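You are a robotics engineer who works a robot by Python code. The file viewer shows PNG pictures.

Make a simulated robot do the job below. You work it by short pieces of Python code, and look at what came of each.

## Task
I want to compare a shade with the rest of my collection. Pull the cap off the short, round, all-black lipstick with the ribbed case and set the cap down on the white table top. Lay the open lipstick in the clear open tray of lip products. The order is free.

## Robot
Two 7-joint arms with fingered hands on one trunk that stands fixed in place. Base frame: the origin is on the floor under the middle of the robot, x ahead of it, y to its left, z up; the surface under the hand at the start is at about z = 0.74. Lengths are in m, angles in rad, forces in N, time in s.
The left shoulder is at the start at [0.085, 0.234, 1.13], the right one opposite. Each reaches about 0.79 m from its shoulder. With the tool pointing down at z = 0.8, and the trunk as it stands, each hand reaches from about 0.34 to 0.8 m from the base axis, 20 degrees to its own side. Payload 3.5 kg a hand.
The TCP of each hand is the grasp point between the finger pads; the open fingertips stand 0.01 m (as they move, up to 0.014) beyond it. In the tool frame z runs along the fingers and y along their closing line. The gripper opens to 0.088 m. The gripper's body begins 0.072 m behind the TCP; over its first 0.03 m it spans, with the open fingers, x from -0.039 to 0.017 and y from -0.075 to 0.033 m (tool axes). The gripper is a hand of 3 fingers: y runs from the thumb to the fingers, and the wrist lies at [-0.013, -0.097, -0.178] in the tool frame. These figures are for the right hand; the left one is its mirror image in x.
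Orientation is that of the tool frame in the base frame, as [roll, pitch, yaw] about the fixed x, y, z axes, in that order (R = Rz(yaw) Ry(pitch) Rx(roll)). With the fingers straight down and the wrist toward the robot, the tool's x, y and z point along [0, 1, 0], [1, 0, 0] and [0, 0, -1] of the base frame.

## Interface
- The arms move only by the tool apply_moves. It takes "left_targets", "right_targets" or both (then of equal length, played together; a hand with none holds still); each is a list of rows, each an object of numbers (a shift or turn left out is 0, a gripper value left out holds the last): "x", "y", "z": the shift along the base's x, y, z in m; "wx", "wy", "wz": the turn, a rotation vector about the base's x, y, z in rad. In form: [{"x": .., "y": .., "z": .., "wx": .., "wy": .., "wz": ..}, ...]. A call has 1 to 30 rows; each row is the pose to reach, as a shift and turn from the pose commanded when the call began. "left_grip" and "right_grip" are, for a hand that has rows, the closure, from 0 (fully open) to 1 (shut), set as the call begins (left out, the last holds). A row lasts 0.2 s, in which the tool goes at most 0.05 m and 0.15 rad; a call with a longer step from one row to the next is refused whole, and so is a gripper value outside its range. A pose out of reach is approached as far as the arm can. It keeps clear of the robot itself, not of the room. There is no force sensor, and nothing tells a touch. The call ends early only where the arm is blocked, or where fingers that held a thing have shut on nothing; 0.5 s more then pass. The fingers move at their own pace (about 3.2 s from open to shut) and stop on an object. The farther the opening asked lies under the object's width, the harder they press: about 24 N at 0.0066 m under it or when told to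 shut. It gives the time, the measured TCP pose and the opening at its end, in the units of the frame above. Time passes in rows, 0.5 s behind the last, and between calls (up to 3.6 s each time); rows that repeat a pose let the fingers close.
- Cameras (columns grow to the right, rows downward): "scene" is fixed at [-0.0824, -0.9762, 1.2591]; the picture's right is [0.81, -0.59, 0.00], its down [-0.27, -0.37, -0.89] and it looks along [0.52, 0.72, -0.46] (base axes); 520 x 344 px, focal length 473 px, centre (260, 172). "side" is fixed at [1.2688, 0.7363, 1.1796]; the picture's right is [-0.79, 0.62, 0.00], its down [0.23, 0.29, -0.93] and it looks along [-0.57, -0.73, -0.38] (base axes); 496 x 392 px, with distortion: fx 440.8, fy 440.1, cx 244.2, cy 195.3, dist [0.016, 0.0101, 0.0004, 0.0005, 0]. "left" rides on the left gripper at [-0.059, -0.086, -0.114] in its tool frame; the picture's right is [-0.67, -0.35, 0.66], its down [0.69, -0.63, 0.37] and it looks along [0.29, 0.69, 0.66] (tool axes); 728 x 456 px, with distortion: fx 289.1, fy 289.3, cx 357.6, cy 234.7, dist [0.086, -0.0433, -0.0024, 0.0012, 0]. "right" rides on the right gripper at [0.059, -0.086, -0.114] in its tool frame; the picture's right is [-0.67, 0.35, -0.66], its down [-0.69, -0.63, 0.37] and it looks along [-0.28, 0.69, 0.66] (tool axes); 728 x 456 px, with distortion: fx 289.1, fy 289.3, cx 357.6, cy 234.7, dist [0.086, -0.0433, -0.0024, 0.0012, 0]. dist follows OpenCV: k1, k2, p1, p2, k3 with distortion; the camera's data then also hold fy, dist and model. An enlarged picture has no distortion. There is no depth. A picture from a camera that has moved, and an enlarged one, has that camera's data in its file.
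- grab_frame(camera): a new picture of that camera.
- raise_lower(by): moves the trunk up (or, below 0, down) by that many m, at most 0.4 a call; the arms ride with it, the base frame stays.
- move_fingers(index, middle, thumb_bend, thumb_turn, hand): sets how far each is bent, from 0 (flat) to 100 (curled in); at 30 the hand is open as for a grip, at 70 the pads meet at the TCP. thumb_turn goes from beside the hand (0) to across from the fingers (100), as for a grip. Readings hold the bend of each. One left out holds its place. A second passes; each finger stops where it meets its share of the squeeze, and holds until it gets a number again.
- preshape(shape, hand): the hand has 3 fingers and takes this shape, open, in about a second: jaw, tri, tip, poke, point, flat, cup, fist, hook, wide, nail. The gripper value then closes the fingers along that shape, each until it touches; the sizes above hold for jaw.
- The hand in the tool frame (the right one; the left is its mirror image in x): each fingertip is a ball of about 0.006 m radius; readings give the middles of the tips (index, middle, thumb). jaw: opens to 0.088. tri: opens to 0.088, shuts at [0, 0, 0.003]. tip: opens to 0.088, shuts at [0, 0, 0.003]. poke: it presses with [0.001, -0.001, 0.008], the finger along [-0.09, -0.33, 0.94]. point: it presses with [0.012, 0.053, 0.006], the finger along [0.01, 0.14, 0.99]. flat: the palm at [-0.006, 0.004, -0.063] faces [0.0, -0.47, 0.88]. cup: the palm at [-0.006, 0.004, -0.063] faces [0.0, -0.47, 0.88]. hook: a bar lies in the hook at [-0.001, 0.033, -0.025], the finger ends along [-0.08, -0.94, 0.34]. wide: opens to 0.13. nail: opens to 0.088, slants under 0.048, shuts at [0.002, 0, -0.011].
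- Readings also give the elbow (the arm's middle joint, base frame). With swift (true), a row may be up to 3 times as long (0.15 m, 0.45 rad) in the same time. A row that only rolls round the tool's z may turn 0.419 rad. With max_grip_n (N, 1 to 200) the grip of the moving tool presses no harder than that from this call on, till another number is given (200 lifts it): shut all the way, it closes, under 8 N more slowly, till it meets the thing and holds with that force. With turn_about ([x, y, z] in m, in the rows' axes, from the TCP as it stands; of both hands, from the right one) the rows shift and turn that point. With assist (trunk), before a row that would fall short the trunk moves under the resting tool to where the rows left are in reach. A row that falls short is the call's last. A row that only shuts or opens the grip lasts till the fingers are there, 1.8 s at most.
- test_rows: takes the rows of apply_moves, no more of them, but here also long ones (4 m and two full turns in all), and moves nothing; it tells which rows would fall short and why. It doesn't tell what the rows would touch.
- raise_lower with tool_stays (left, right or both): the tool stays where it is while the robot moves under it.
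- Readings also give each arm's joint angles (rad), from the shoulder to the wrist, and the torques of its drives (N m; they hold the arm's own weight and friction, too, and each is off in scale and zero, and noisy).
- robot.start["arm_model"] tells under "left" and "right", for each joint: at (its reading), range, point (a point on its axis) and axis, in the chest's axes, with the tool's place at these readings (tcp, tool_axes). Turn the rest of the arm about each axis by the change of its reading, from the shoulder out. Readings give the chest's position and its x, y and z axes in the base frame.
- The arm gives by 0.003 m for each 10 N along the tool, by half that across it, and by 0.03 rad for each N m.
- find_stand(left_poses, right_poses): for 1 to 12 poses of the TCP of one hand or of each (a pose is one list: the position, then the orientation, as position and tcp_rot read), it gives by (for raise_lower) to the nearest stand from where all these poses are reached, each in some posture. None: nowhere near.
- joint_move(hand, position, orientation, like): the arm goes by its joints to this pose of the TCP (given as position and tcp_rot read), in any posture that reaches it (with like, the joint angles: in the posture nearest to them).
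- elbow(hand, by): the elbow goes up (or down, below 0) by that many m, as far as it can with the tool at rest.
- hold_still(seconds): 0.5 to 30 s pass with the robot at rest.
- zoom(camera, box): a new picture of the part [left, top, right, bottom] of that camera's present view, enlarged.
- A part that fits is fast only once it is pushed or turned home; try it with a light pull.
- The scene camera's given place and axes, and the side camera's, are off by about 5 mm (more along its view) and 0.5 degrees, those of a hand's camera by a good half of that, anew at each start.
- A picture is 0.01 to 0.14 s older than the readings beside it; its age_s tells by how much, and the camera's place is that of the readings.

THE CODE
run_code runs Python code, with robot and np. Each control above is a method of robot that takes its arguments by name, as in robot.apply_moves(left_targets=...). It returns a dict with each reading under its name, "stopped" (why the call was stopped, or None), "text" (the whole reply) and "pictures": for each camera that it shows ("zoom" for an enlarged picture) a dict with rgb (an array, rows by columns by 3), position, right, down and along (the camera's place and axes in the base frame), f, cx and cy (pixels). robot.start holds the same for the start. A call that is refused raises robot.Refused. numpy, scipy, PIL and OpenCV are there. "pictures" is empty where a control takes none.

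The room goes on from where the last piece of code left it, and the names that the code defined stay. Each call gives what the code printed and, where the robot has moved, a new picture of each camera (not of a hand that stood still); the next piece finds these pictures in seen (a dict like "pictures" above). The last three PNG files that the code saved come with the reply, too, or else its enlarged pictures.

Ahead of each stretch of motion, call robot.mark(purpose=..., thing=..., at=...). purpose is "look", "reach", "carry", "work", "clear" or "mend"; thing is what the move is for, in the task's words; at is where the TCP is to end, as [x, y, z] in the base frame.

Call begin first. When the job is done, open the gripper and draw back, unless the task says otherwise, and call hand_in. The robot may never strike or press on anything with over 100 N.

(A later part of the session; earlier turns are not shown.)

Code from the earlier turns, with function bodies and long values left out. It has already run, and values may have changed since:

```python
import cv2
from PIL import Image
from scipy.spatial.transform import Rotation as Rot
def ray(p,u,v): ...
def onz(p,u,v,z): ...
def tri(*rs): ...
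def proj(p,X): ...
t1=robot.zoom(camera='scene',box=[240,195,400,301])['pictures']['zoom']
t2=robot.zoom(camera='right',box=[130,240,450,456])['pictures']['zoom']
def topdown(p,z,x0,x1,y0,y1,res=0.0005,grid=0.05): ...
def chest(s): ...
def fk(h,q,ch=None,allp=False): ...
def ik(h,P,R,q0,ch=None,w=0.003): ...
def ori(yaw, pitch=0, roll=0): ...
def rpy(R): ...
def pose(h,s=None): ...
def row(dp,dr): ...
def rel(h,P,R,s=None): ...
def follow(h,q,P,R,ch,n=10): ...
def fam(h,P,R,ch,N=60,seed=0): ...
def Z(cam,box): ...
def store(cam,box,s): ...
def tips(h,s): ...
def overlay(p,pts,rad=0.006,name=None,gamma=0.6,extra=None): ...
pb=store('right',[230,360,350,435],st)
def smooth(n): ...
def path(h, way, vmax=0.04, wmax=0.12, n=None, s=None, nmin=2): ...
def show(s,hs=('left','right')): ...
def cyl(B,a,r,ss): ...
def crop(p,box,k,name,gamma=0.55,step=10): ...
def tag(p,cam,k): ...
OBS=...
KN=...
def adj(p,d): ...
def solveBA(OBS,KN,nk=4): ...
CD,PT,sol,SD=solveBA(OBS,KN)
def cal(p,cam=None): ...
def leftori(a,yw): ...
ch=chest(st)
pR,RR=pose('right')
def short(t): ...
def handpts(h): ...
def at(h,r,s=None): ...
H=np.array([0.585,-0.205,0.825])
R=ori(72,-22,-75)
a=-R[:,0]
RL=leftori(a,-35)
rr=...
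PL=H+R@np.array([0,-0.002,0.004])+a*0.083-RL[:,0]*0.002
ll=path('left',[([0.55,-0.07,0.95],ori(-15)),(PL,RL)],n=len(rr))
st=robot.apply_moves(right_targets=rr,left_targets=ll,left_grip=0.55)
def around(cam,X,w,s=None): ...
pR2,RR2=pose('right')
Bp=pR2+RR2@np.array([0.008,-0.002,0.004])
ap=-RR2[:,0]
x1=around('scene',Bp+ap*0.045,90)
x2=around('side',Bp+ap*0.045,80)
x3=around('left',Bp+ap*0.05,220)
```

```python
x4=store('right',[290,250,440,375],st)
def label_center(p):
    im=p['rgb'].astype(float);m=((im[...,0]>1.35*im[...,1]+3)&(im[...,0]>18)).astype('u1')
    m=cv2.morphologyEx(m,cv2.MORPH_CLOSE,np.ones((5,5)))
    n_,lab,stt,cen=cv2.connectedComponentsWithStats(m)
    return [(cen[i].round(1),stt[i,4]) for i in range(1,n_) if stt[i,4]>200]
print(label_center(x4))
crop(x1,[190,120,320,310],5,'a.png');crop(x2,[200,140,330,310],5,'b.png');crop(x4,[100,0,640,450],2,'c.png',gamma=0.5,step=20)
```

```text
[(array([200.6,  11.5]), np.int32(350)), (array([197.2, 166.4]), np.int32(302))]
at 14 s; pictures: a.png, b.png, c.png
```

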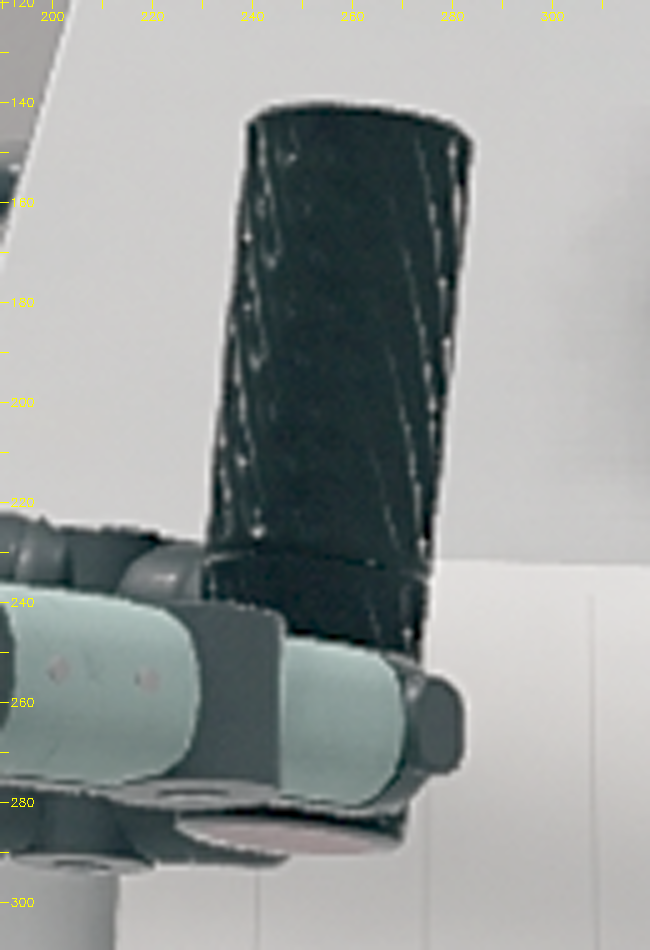

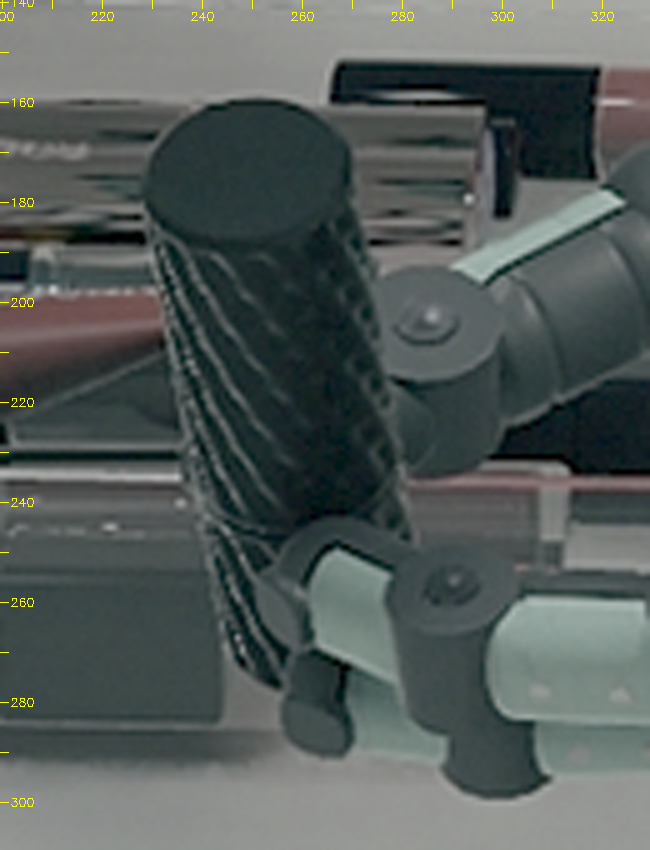

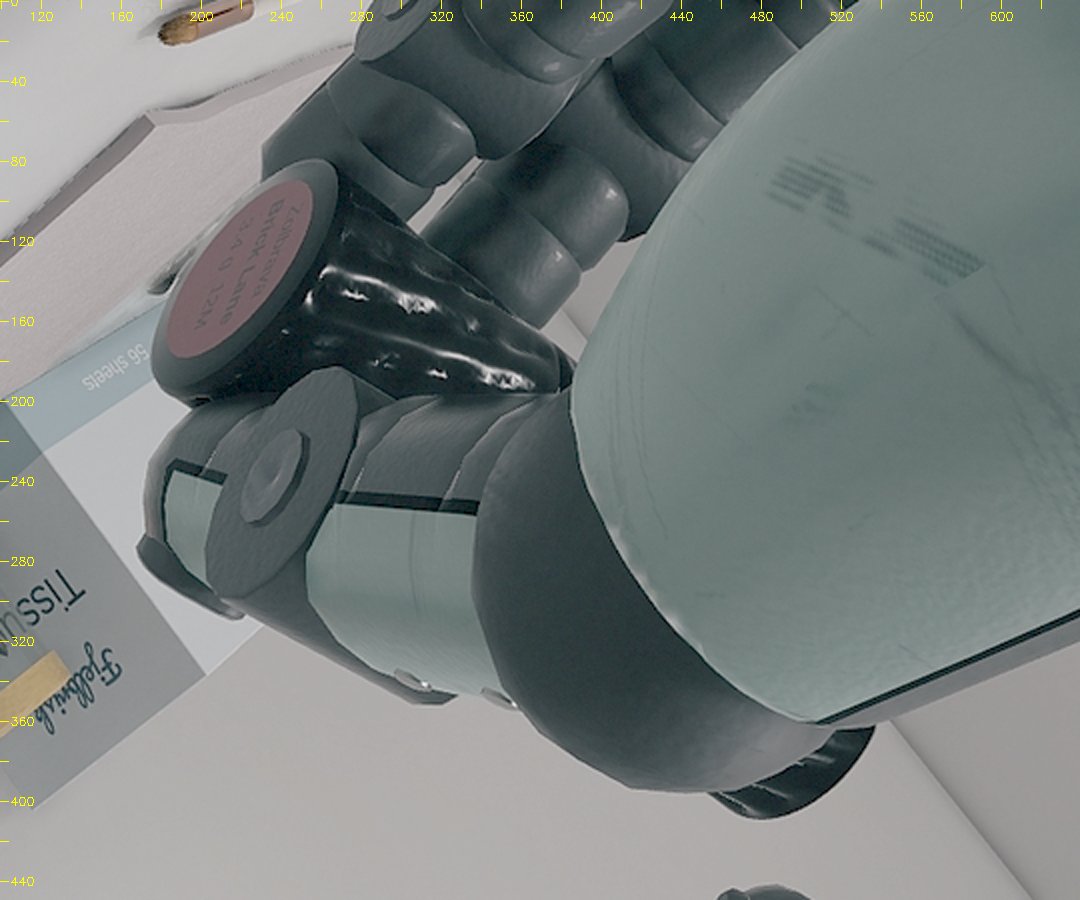

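```python
s2=st
tag(x1,'scene',None);tag(x2,'side',None);tag(x3,'left',4);tag(x4,'right',5)
fl=dict(st['pictures']['left']);tag(fl,'left',4)
OBS['B2']=[(x1,247,286),(x4,219,134),(x3,504,262)]
OBS['C2']=[(x1,261.5,146),(x2,249,174),(x3,348,218)]
TL=tips('left',st)
KN2=KN+[(x3,216,28,TL[0],1),(x3,166,83,TL[1],1)]
CD,PT,sol,SD=solveBA(OBS,KN2,nk=6)
print(CD,np.sqrt(np.mean(sol.fun**2)),np.abs(sol.fun).max())
B2,C2=PT['B2'],PT['C2'];a2=C2-B2;print(B2,C2,np.linalg.norm(a2),PT['N1b'],PT['B']);a2/=np.linalg.norm(a2)
pL2,RL2=pose('left')
print('in right',RR2.T@(B2-pR2),RR2.T@(C2-pR2),RR2.T@a2)
print('in left',RL2.T@(B2-pL2),RL2.T@(C2-pL2),RL2.T@a2)
for p,nm in ((x1,'a'),(x2,'b'),(x3,'c')):
    overlay(cal(p),np.r_[tips('right',st),tips('left',st)],name=nm+'.png',extra=cyl(B2,a2,0.0091,[0,0.022,0.059]))
```

```text
Traceback (most recent call last):
  File "code24", line 4, in <module>
    fl=dict(st['pictures']['left']);tag(fl,'left',4)
            ~~~~~~~~~~~~~~^^^^^^^^
KeyError: 'left'
at 14 s; pictures: none, as the robot has not moved
```

```python
OBS['B2']=[(x1,247,286),(x4,219,134),(x3,504,262)]
OBS['C2']=[(x1,261.5,146),(x2,249,174),(x3,348,218)]
TL=tips('left',st)
KN2=KN+[(x3,216,28,TL[0],1),(x3,166,83,TL[1],1)]
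CD,PT,sol,SD=solveBA(OBS,KN2,nk=6)
print(CD,np.sqrt(np.mean(sol.fun**2)),np.abs(sol.fun).max())
B2,C2=PT['B2'],PT['C2'];a2=C2-B2;print(B2,C2,np.linalg.norm(a2),PT['N1b'],PT['B']);a2/=np.linalg.norm(a2)
pL2,RL2=pose('left')
print('in right',RR2.T@(B2-pR2),RR2.T@(C2-pR2),RR2.T@a2)
print('in left',RL2.T@(B2-pL2),RL2.T@(C2-pL2),RL2.T@a2)
for p,nm in ((x1,'a'),(x2,'b'),(x3,'c')):
    overlay(cal(p),np.r_[tips('right',st),tips('left',st)],name=nm+'.png',extra=cyl(B2,a2,0.0091,[0,0.022,0.059]))
```

```text
{'scene': array([-0.0022,  0.0022, -0.0096,  0.0045, -0.0066,  0.0074]), 'side': array([-0.002 ,  0.0017, -0.0094,  0.001 ,  0.0041, -0.0044]), 'right': array([-0.    ,  0.0014,  0.0043,  0.0009,  0.0053,  0.0007]), 'left': array([-0.0031,  0.0021,  0.0023,  0.0008, -0.005 , -0.0013])} 0.45844009810087666 1.2019600484773003
[ 0.5828 -0.2113  0.8188] [ 0.6054 -0.193   0.8678] 0.05698886861099422 [ 0.6256 -0.1399  0.7391] [ 0.5512 -0.3258  0.7482]
in right [ 0.0079 -0.0058  0.0024] [-0.0489 -0.0016  0.0035] [-0.9972  0.0725  0.0203]
in left [-0.0002 -0.0013  0.0931] [ 0.0038 -0.0013  0.0363] [ 0.0704 -0.0007 -0.9975]
at 14 s; pictures: a.png, b.png, c.png
```

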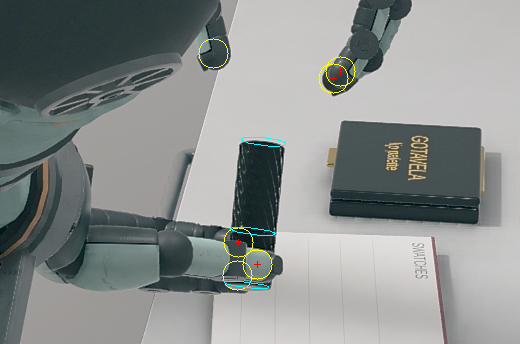

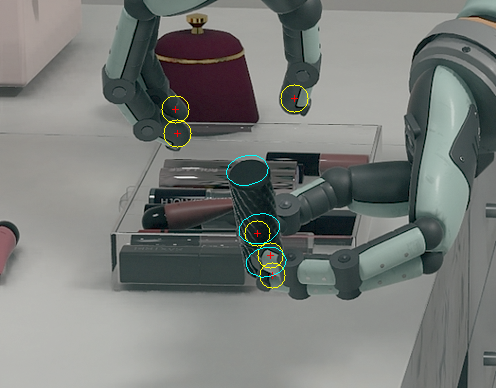

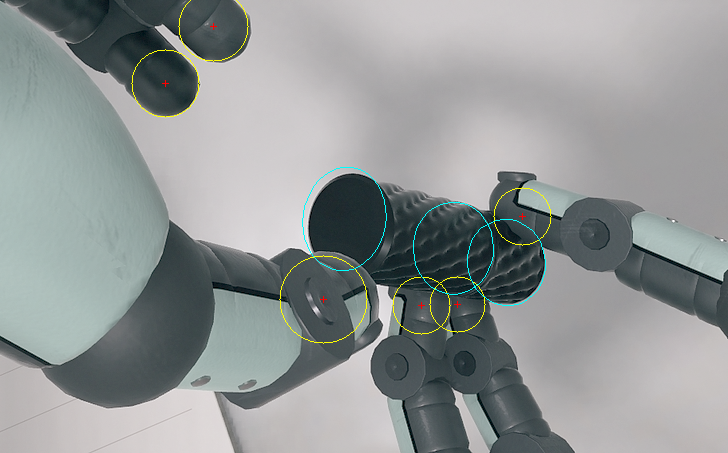

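```python
def align(v0,v1):
    x=np.cross(v0,v1);s_=np.linalg.norm(x)
    return Rot.from_rotvec(x/s_*np.arctan2(s_,v0@v1)).as_matrix() if s_>1e-9 else np.eye(3)
RLg=align(RL2[:,2],-a2)@RL2
PLg=C2-RLg@np.array([0.0018,-0.0012,-0.0062])
print(PLg,'thumb nail in right frame',RR2.T@(PLg+RLg@np.array([0,-0.033,0.012])-pR2))
rows=path('left',[((PLg+pL2)/2+0*a2,RLg),(PLg,RLg)],n=5)
print(short(robot.test_rows(left_targets=rows+[rel('left',PLg+a2*0.05,RLg)])['text']))
robot.mark(purpose='reach',thing='cap of the lipstick',at=PLg.tolist())
st=robot.apply_moves(left_targets=rows)
show(st)
p_,R_=pose('left');d_=R_.T@(C2-p_);print('cap top in left',d_,R_.T@a2)
if st['stopped'] is None and np.linalg.norm(d_-[0.0018,-0.0012,-0.0062])<0.002:
    st=robot.apply_moves(left_targets=[row([0,0,0],[0,0,0])],left_grip=1.0,max_grip_n=16)
    show(st)
def look3(X,ex=None,cams=(('scene',90),('side',80),('left',220))):
    out=[around(c_,X,w_) for c_,w_ in cams]
    for p,nm in zip(out,'abc'):
        overlay(cal(p),np.r_[tips('right',st),tips('left',st)] if ex is not None else [],name=nm+'.png',extra=ex)
    return out
x1,x2,x3=look3(B2+a2*0.04,cyl(B2,a2,0.0088,[0,0.022,0.058]))
```

```text
[ 0.6031 -0.1971  0.8632] thumb nail in right frame [-0.0309  0.0028 -0.0282]
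['every row is in reach']
t 15.6 stopped None chest [0.1011, -0.0025, 0.9438]
  left position [0.6024, -0.1958, 0.8636]
  left tcp_rot [-2.978, 0.509, 1.01]
  left grip_width 0.0388
  left bend [52.0, 52.0, 51.0, 100.0]
  left fingertips [[-0.0055, 0.0247, 0.0029], [0.0086, 0.0245, 0.0043], [-0.0004, -0.0268, 0.0023]]
  left joint angles [2.051, 0.335, -1.056, 1.059, 1.958, -1.323, 1.08]
  left joint torques [15.98, 3.62, 6.33, 0.48, 0.06, 0.25, -0.07]
  left elbow [0.4562, 0.1759, 0.9663]
  right position [0.5853, -0.2033, 0.8243]
  right tcp_rot [-2.138, 1.108, -2.503]
  right grip_width 0.0109
  right bend [65.0, 67.0, 61.0, 100.0]
  right fingertips [[0.006, 0.0096, 0.0043], [-0.0083, 0.0101, 0.0025], [0.0036, -0.0146, 0.002]]
  right joint angles [-0.579, 2.388, 0.88, 2.365, 0.562, -1.08, 0.539]
  right joint torques [6.75, 1.0, 3.51, -1.42, -0.28, -0.14, 0.05]
  right elbow [0.3056, -0.441, 1.07]
cap top in left [ 0.0014  0.0001 -0.0057] [ 0.0025  0.0018 -1.    ]
t 17.5 stopped None chest [0.1011, -0.0025, 0.9438]
  left position [0.6011, -0.1968, 0.8638]
  left tcp_rot [-2.978, 0.509, 1.01]
  left grip_width 0.0123
  left bend [67.0, 67.0, 62.0, 100.0]
  left fingertips [[-0.0056, 0.0106, 0.0028], [0.0107, 0.0104, 0.0028], [-0.0008, -0.0139, 0.0011]]
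  left joint angles [2.053, 0.333, -1.054, 1.058, 1.96, -1.325, 1.08]
  left joint torques [14.45, 4.16, 5.37, 0.64, -0.14, -0.13, -0.12]
  left elbow [0.4579, 0.1714, 0.9654]
  right position [0.5852, -0.2031, 0.8238]
  right tcp_rot [-2.131, 1.107, -2.496]
  right grip_width 0.0109
  right bend [66.0, 66.0, 61.0, 100.0]
  right fingertips [[0.0025, 0.0095, 0.0048], [-0.0079, 0.0114, 0.0026], [0.0006, -0.015, 0.0021]]
  right joint angles [-0.579, 2.389, 0.88, 2.365, 0.564, -1.08, 0.538]
  right joint torques [7.96, -0.48, 3.7, -1.91, -0.45, -0.42, 0.0]
  right elbow [0.3062, -0.4385, 1.0727]
at 18 s; pictures: scene, left, side, a.png, b.png, c.png
```

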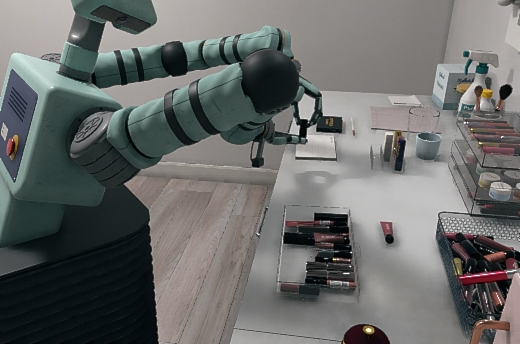

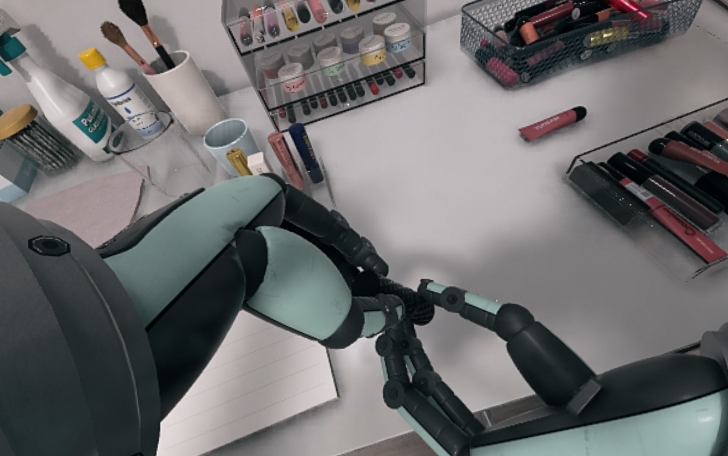

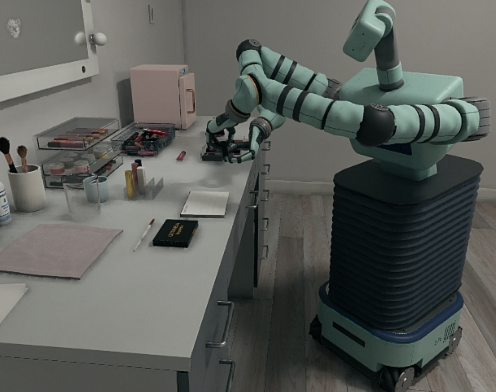

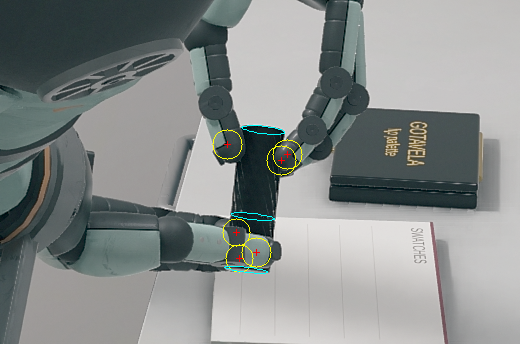

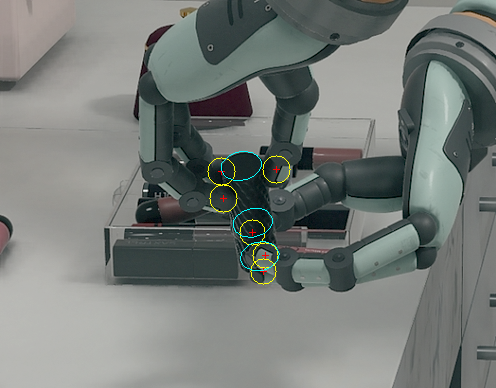

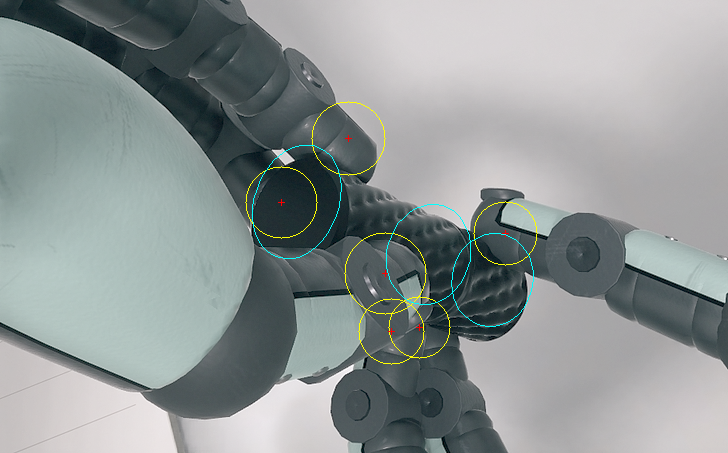

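```python
pL3,RL3=pose('left')
robot.mark(purpose='work',thing='pull the cap off the lipstick',at=(pL3+a2*0.045).tolist())
st=robot.apply_moves(left_targets=[row(a2*d,[0,0,0]) for d in (0.001,0.003,0.0055,0.008,0.011)])
show(st)
x1,x2,x3=look3(B2+a2*0.04)
```

```text
t 19.0 stopped None chest [0.1011, -0.0024, 0.9438]
  left position [0.6062, -0.1918, 0.8718]
  left tcp_rot [-2.978, 0.509, 1.01]
  left grip_width 0.0124
  left bend [68.0, 66.0, 61.0, 100.0]
  left fingertips [[-0.0058, 0.0095, 0.0025], [0.0081, 0.0099, 0.0027], [-0.0001, -0.0139, 0.0012]]
  left joint angles [2.065, 0.337, -1.042, 1.035, 1.979, -1.346, 1.07]
  left joint torques [15.98, 3.85, 5.82, 0.36, -0.13, 0.08, -0.08]
  left elbow [0.4565, 0.1714, 0.9677]
  right position [0.5853, -0.2031, 0.8241]
  right tcp_rot [-2.131, 1.106, -2.495]
  right grip_width 0.011
  right bend [66.0, 66.0, 61.0, 100.0]
  right fingertips [[0.0025, 0.0095, 0.0048], [-0.0079, 0.0114, 0.0026], [0.0006, -0.015, 0.0021]]
  right joint angles [-0.579, 2.389, 0.88, 2.365, 0.564, -1.08, 0.538]
  right joint torques [7.18, 0.49, 3.33, -1.48, -0.22, -0.23, 0.06]
  right elbow [0.3062, -0.4385, 1.0727]
at 19 s; pictures: scene, left, side, a.png, b.png, c.png
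```

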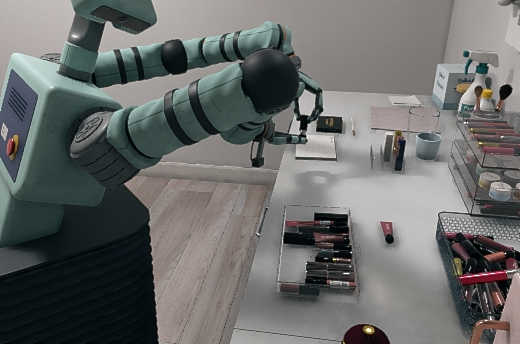

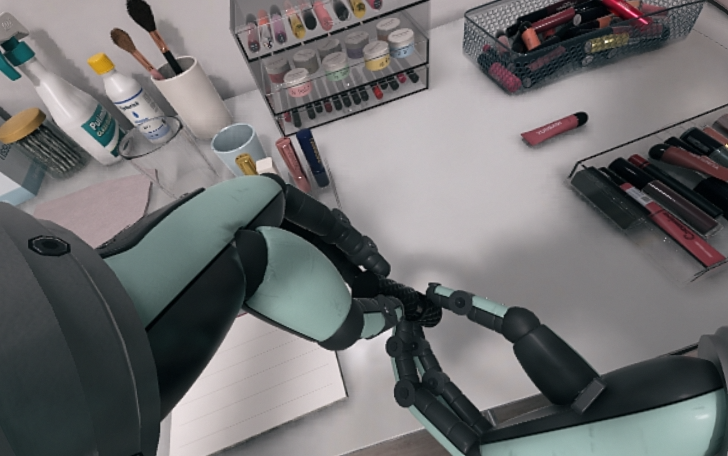

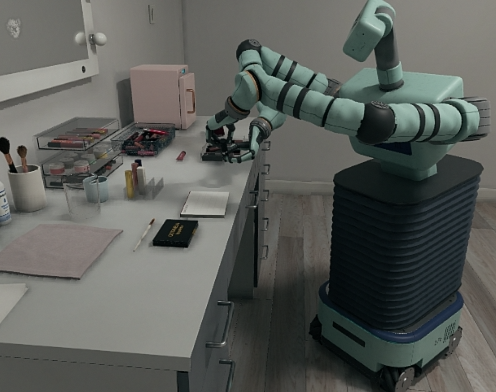

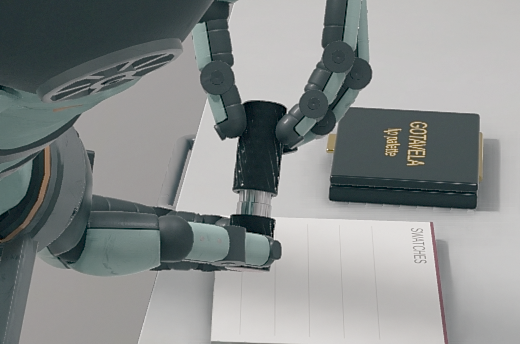

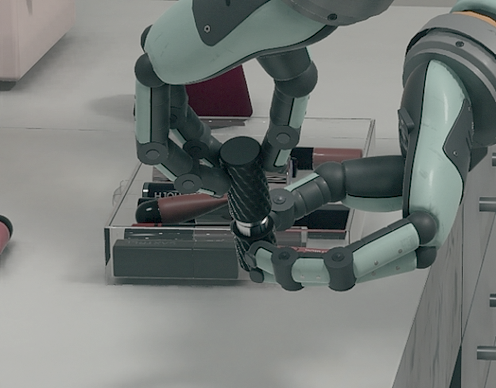

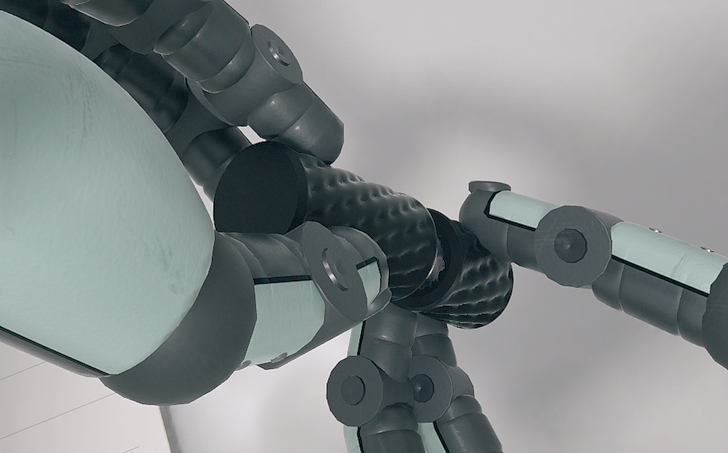

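```python
st=robot.apply_moves(left_targets=[row(a2*d,[0,0,0]) for d in (0.004,0.012,0.022,0.031,0.036)])
show(st)
x1,x2,x3=look3(B2+a2*0.055)
```

```text
t 20.3 stopped None chest [0.1011, -0.0025, 0.9438]
  left position [0.6201, -0.1809, 0.9037]
  left tcp_rot [-2.978, 0.509, 1.01]
  left grip_width 0.0126
  left bend [67.0, 66.0, 61.0, 100.0]
  left fingertips [[-0.0053, 0.0109, 0.0035], [0.0081, 0.0099, 0.0027], [0.0, -0.0158, 0.0017]]
  left joint angles [2.117, 0.333, -1.002, 0.934, 2.051, -1.426, 1.023]
  left joint torques [16.01, 4.26, 5.58, 0.95, -0.04, 0.34, -0.01]
  left elbow [0.453, 0.1679, 0.9852]
  right position [0.5853, -0.2034, 0.8241]
  right tcp_rot [-2.133, 1.108, -2.498]
  right grip_width 0.011
  right bend [66.0, 66.0, 61.0, 100.0]
  right fingertips [[0.0068, 0.009, 0.0034], [-0.0086, 0.0109, 0.0035], [0.0, -0.0164, 0.0024]]
  right joint angles [-0.579, 2.388, 0.88, 2.365, 0.562, -1.08, 0.539]
  right joint torques [6.94, 0.75, 3.45, -1.47, -0.26, -0.1, 0.02]
  right elbow [0.3051, -0.4402, 1.0701]
at 20 s; pictures: scene, left, side, a.png, b.png, c.png
```

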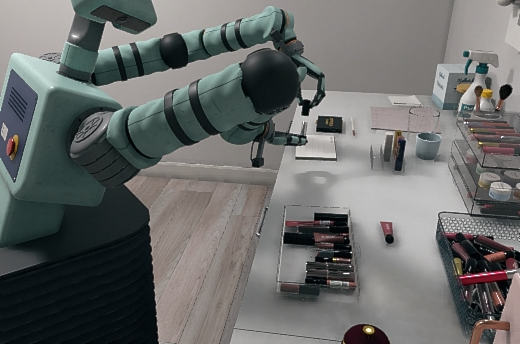

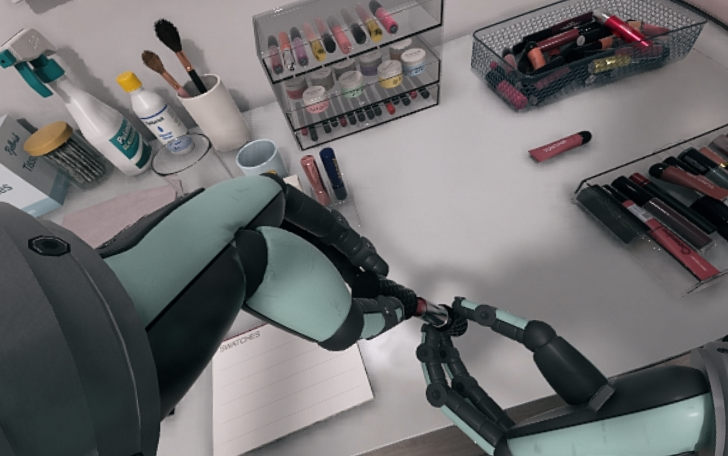

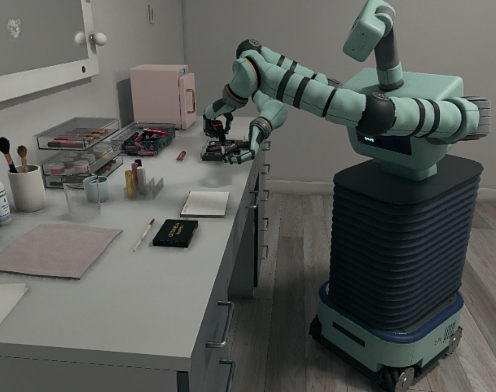

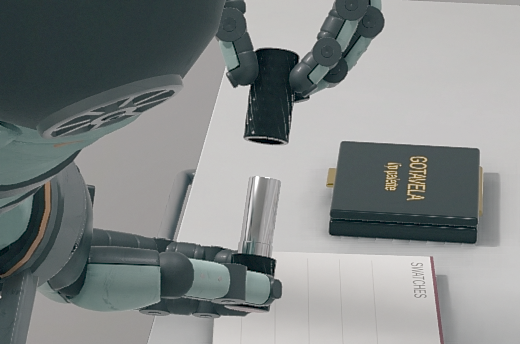

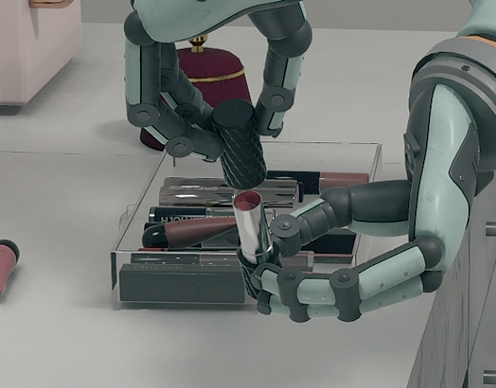

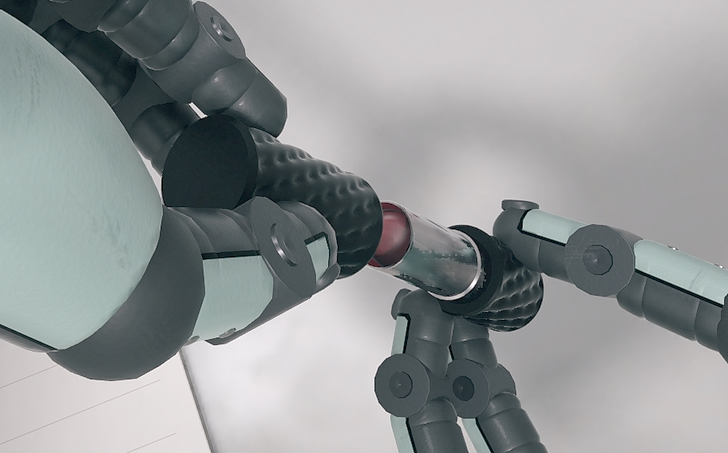

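```python
s3=st;pL,RL=pose('left');pR,RR=pose('right')
def T(*o): return tri(*[ray(cal(p),u_,v_) for p,u_,v_ in o])
ct,e1=T((x1,277,54),(x2,233,112),(x3,205,165));cb,e2=T((x1,266,138),(x2,245,176),(x3,342,232))
lt,e3=T((x1,264.5,180),(x2,247,201),(x3,385,235));lb,e4=T((x1,250,307),(x3,503,288))
print(e1,e2,e3,e4)
print('cap in left',RL.T@(ct-pL),RL.T@(cb-pL),np.linalg.norm(ct-cb))
print('stick in right',RR.T@(lb-pR),RR.T@(lt-pR),np.linalg.norm(lt-lb))
TO=PT['T1'].copy();tu=PT['T4']-PT['T1']+PT['T3']-PT['T2'];tu[2]=0;tu/=np.linalg.norm(tu);tv=np.array([-tu[1],tu[0],0]);print(TO,tu,tv,np.degrees(np.arctan2(tv[1],tv[0])))
def uv(u_,v_,z): X=TO+tu*u_+tv*v_;X[2]=z;return X
def touv(X): X=np.array(X);return np.stack([(X-TO)@tu,(X-TO)@tv,X[...,2]],-1)
def traymap(p,z,res=0.0003,g=0.6):
    us=np.arange(-0.02,0.26,res);vs=np.arange(0.14,-0.03,-res)
    V,U=np.meshgrid(vs,us,indexing='ij');P=TO+U.reshape(-1,1)*tu+V.reshape(-1,1)*tv;P[:,2]=z
    q=proj(cal(p),P).astype('f4')
    im=cv2.remap((255*(p['rgb']/255.)**g).astype('u1'),q[:,0].reshape(U.shape),q[:,1].reshape(U.shape),cv2.INTER_CUBIC)
    for a_ in np.arange(0,0.26,0.02):
        c_=int((a_+0.02)/res);cv2.line(im,(c_,0),(c_,im.shape[0]),(0,160,255),1);cv2.putText(im,'%d'%round(a_*1000),(c_+2,12),0,0.4,(255,255,0),1)
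    for a_ in np.arange(0,0.14,0.02):
        r_=int((0.14-a_)/res);cv2.line(im,(0,r_),(im.shape[1],r_),(0,160,255),1);cv2.putText(im,'%d'%round(a_*1000),(2,r_-2),0,0.4,(255,255,0),1)
    return im
Image.fromarray(traymap(t2,0.750)).save('a.png');Image.fromarray(traymap(t1,0.750)).save('b.png');Image.fromarray(traymap(pb,0.750)).save('c.png')
print(touv(PT['F']),touv(PT['F2']),touv(PT['T4']))
```

```text
[0.0007874317555260304, 0.00028284992205695363, 0.0007383230531559195] [0.001955422704186429, 0.0009583388402001206, 0.002504195197288931] [0.001017238699768076, 0.0004540804642256529, 0.0014330230435005821] [0.0016281582557760845, 0.0016281582557761]
cap in left [ 0.0009  0.0002 -0.0059] [ 0.002  -0.0006  0.0302] 0.03618325198270752
stick in right [ 0.0095 -0.005   0.0028] [-0.0429 -0.0027  0.0037] 0.05247697673484113
[ 0.4281 -0.3448  0.771 ] [-0.6652 -0.7467  0.    ] [ 0.7467 -0.6652  0.    ] -41.6955888804291
[0.188  0.0481 0.7483] [0.1682 0.0465 0.7501] [0.235  0.0002 0.771 ]
at 20 s; pictures: a.png, b.png, c.png
```

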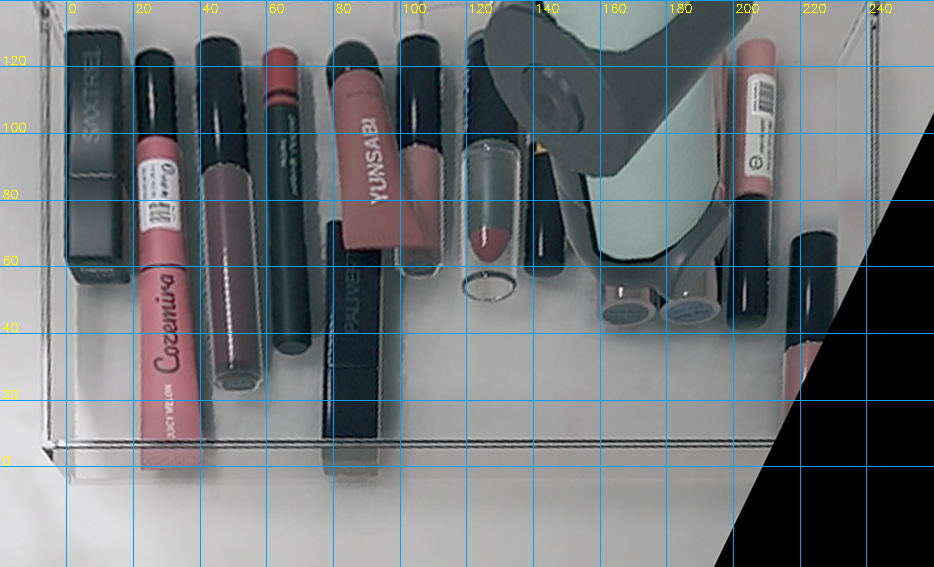

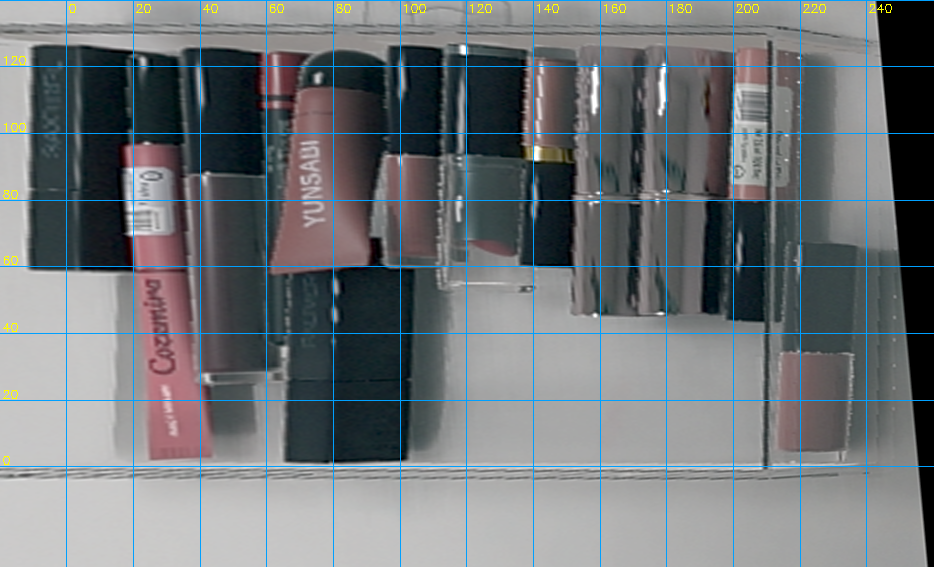

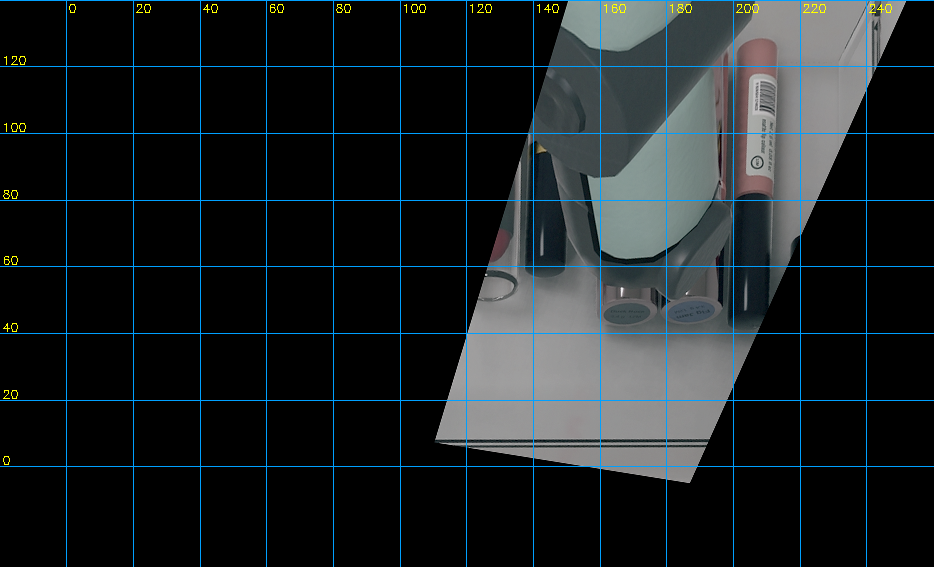

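```python
x5=store('left',[400,280,640,456],st)
overlay(x5,[],name='a.png');crop(x2,[220,170,440,335],4,'b.png');crop(x1,[80,160,300,330],4,'c.png')
for nm,o in dict(ip=[(x2,287,228),(x3,599,261)],tn=[(x3,520,205),(x1,277,288)],mdip=[(x2,291,283),(x3,400,385)]).items():
    X,e=T(*o);print(nm,RR.T@(X-pR),e)
```

```text
ip [-0.0032 -0.0228 -0.0153] [0.00018661899342497197, 0.00018661899342518583]
tn [ 0.0011 -0.0218  0.0074] [0.001099266863710506, 0.0010992668637103973]
mdip [-0.0119  0.0225 -0.004 ] [0.0001500848969269446, 0.00015008489692700986]
at 20 s; pictures: a.png, b.png, c.png
```

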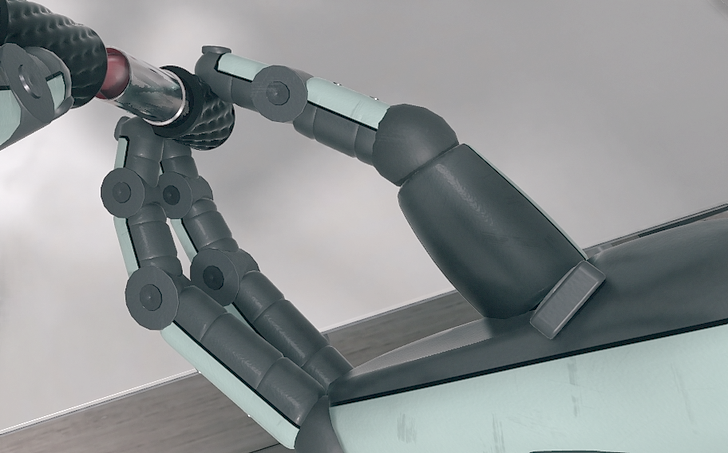

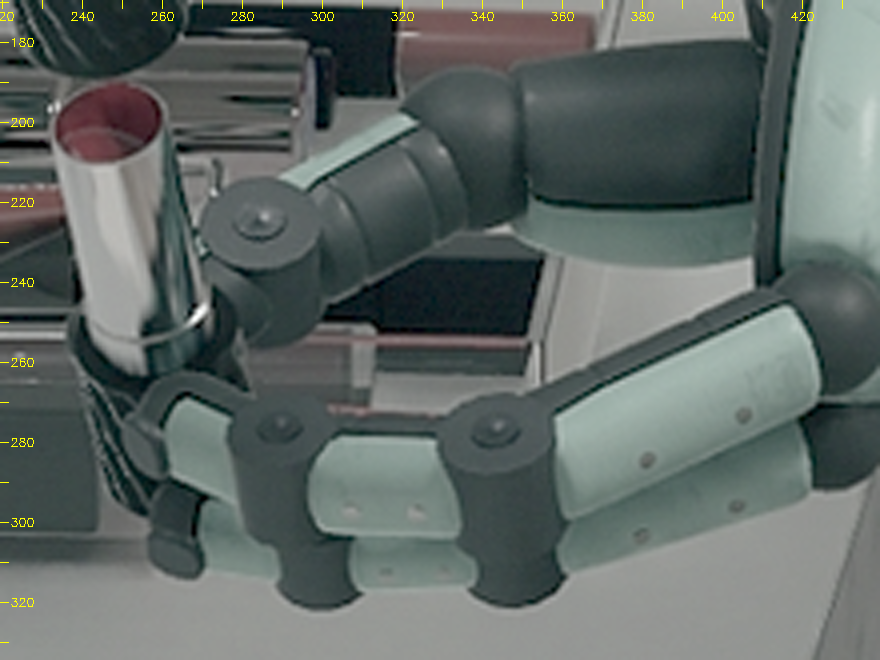

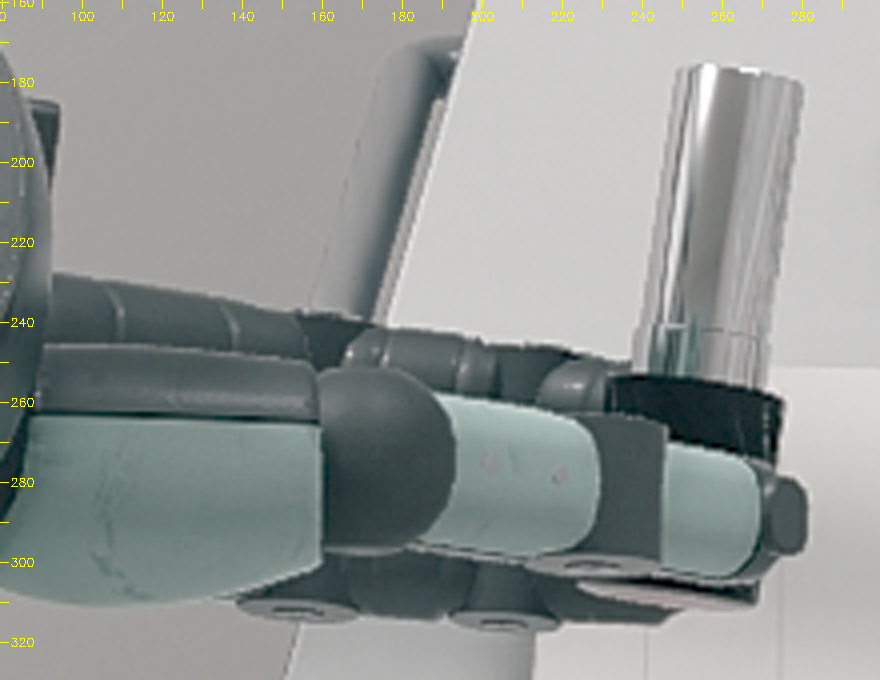

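```python
for nm,o in dict(ip=[(x2,284,225),(x5,279,93)],mcp=[(x2,339,206),(x5,415,145),(x1,171,274)],mdip=[(x2,289.5,276),(x5,122,193)],mpip=[(x2,343,277),(x5,151,298)],idip_top=[(x1,206,315),(x2,299,311)],ipip_top=[(x1,154,312),(x2,347,310)],mn=[(x2,255,280),(x5,120,128)]).items():
    X,e=T(*o);print(nm,RR.T@(X-pR),np.round(e,4))
```

```text
ip [-0.0045 -0.0233 -0.0149] [0.0009 0.0009]
mcp [ 0.002  -0.0331 -0.0426] [0.0004 0.0009 0.0012]
mdip [-0.0147  0.0214 -0.0048] [0.0009 0.0009]
mpip [-0.0154  0.033  -0.0261] [0.0009 0.0009]
idip_top [ 0.0138  0.0139 -0.007 ] [0.0001 0.0001]
ipip_top [ 0.0152  0.0212 -0.0273] [0.0001 0.0001]
mn [-0.0092  0.0111  0.0091] [0.0007 0.0007]
at 20 s; pictures: none, as the robot has not moved
```

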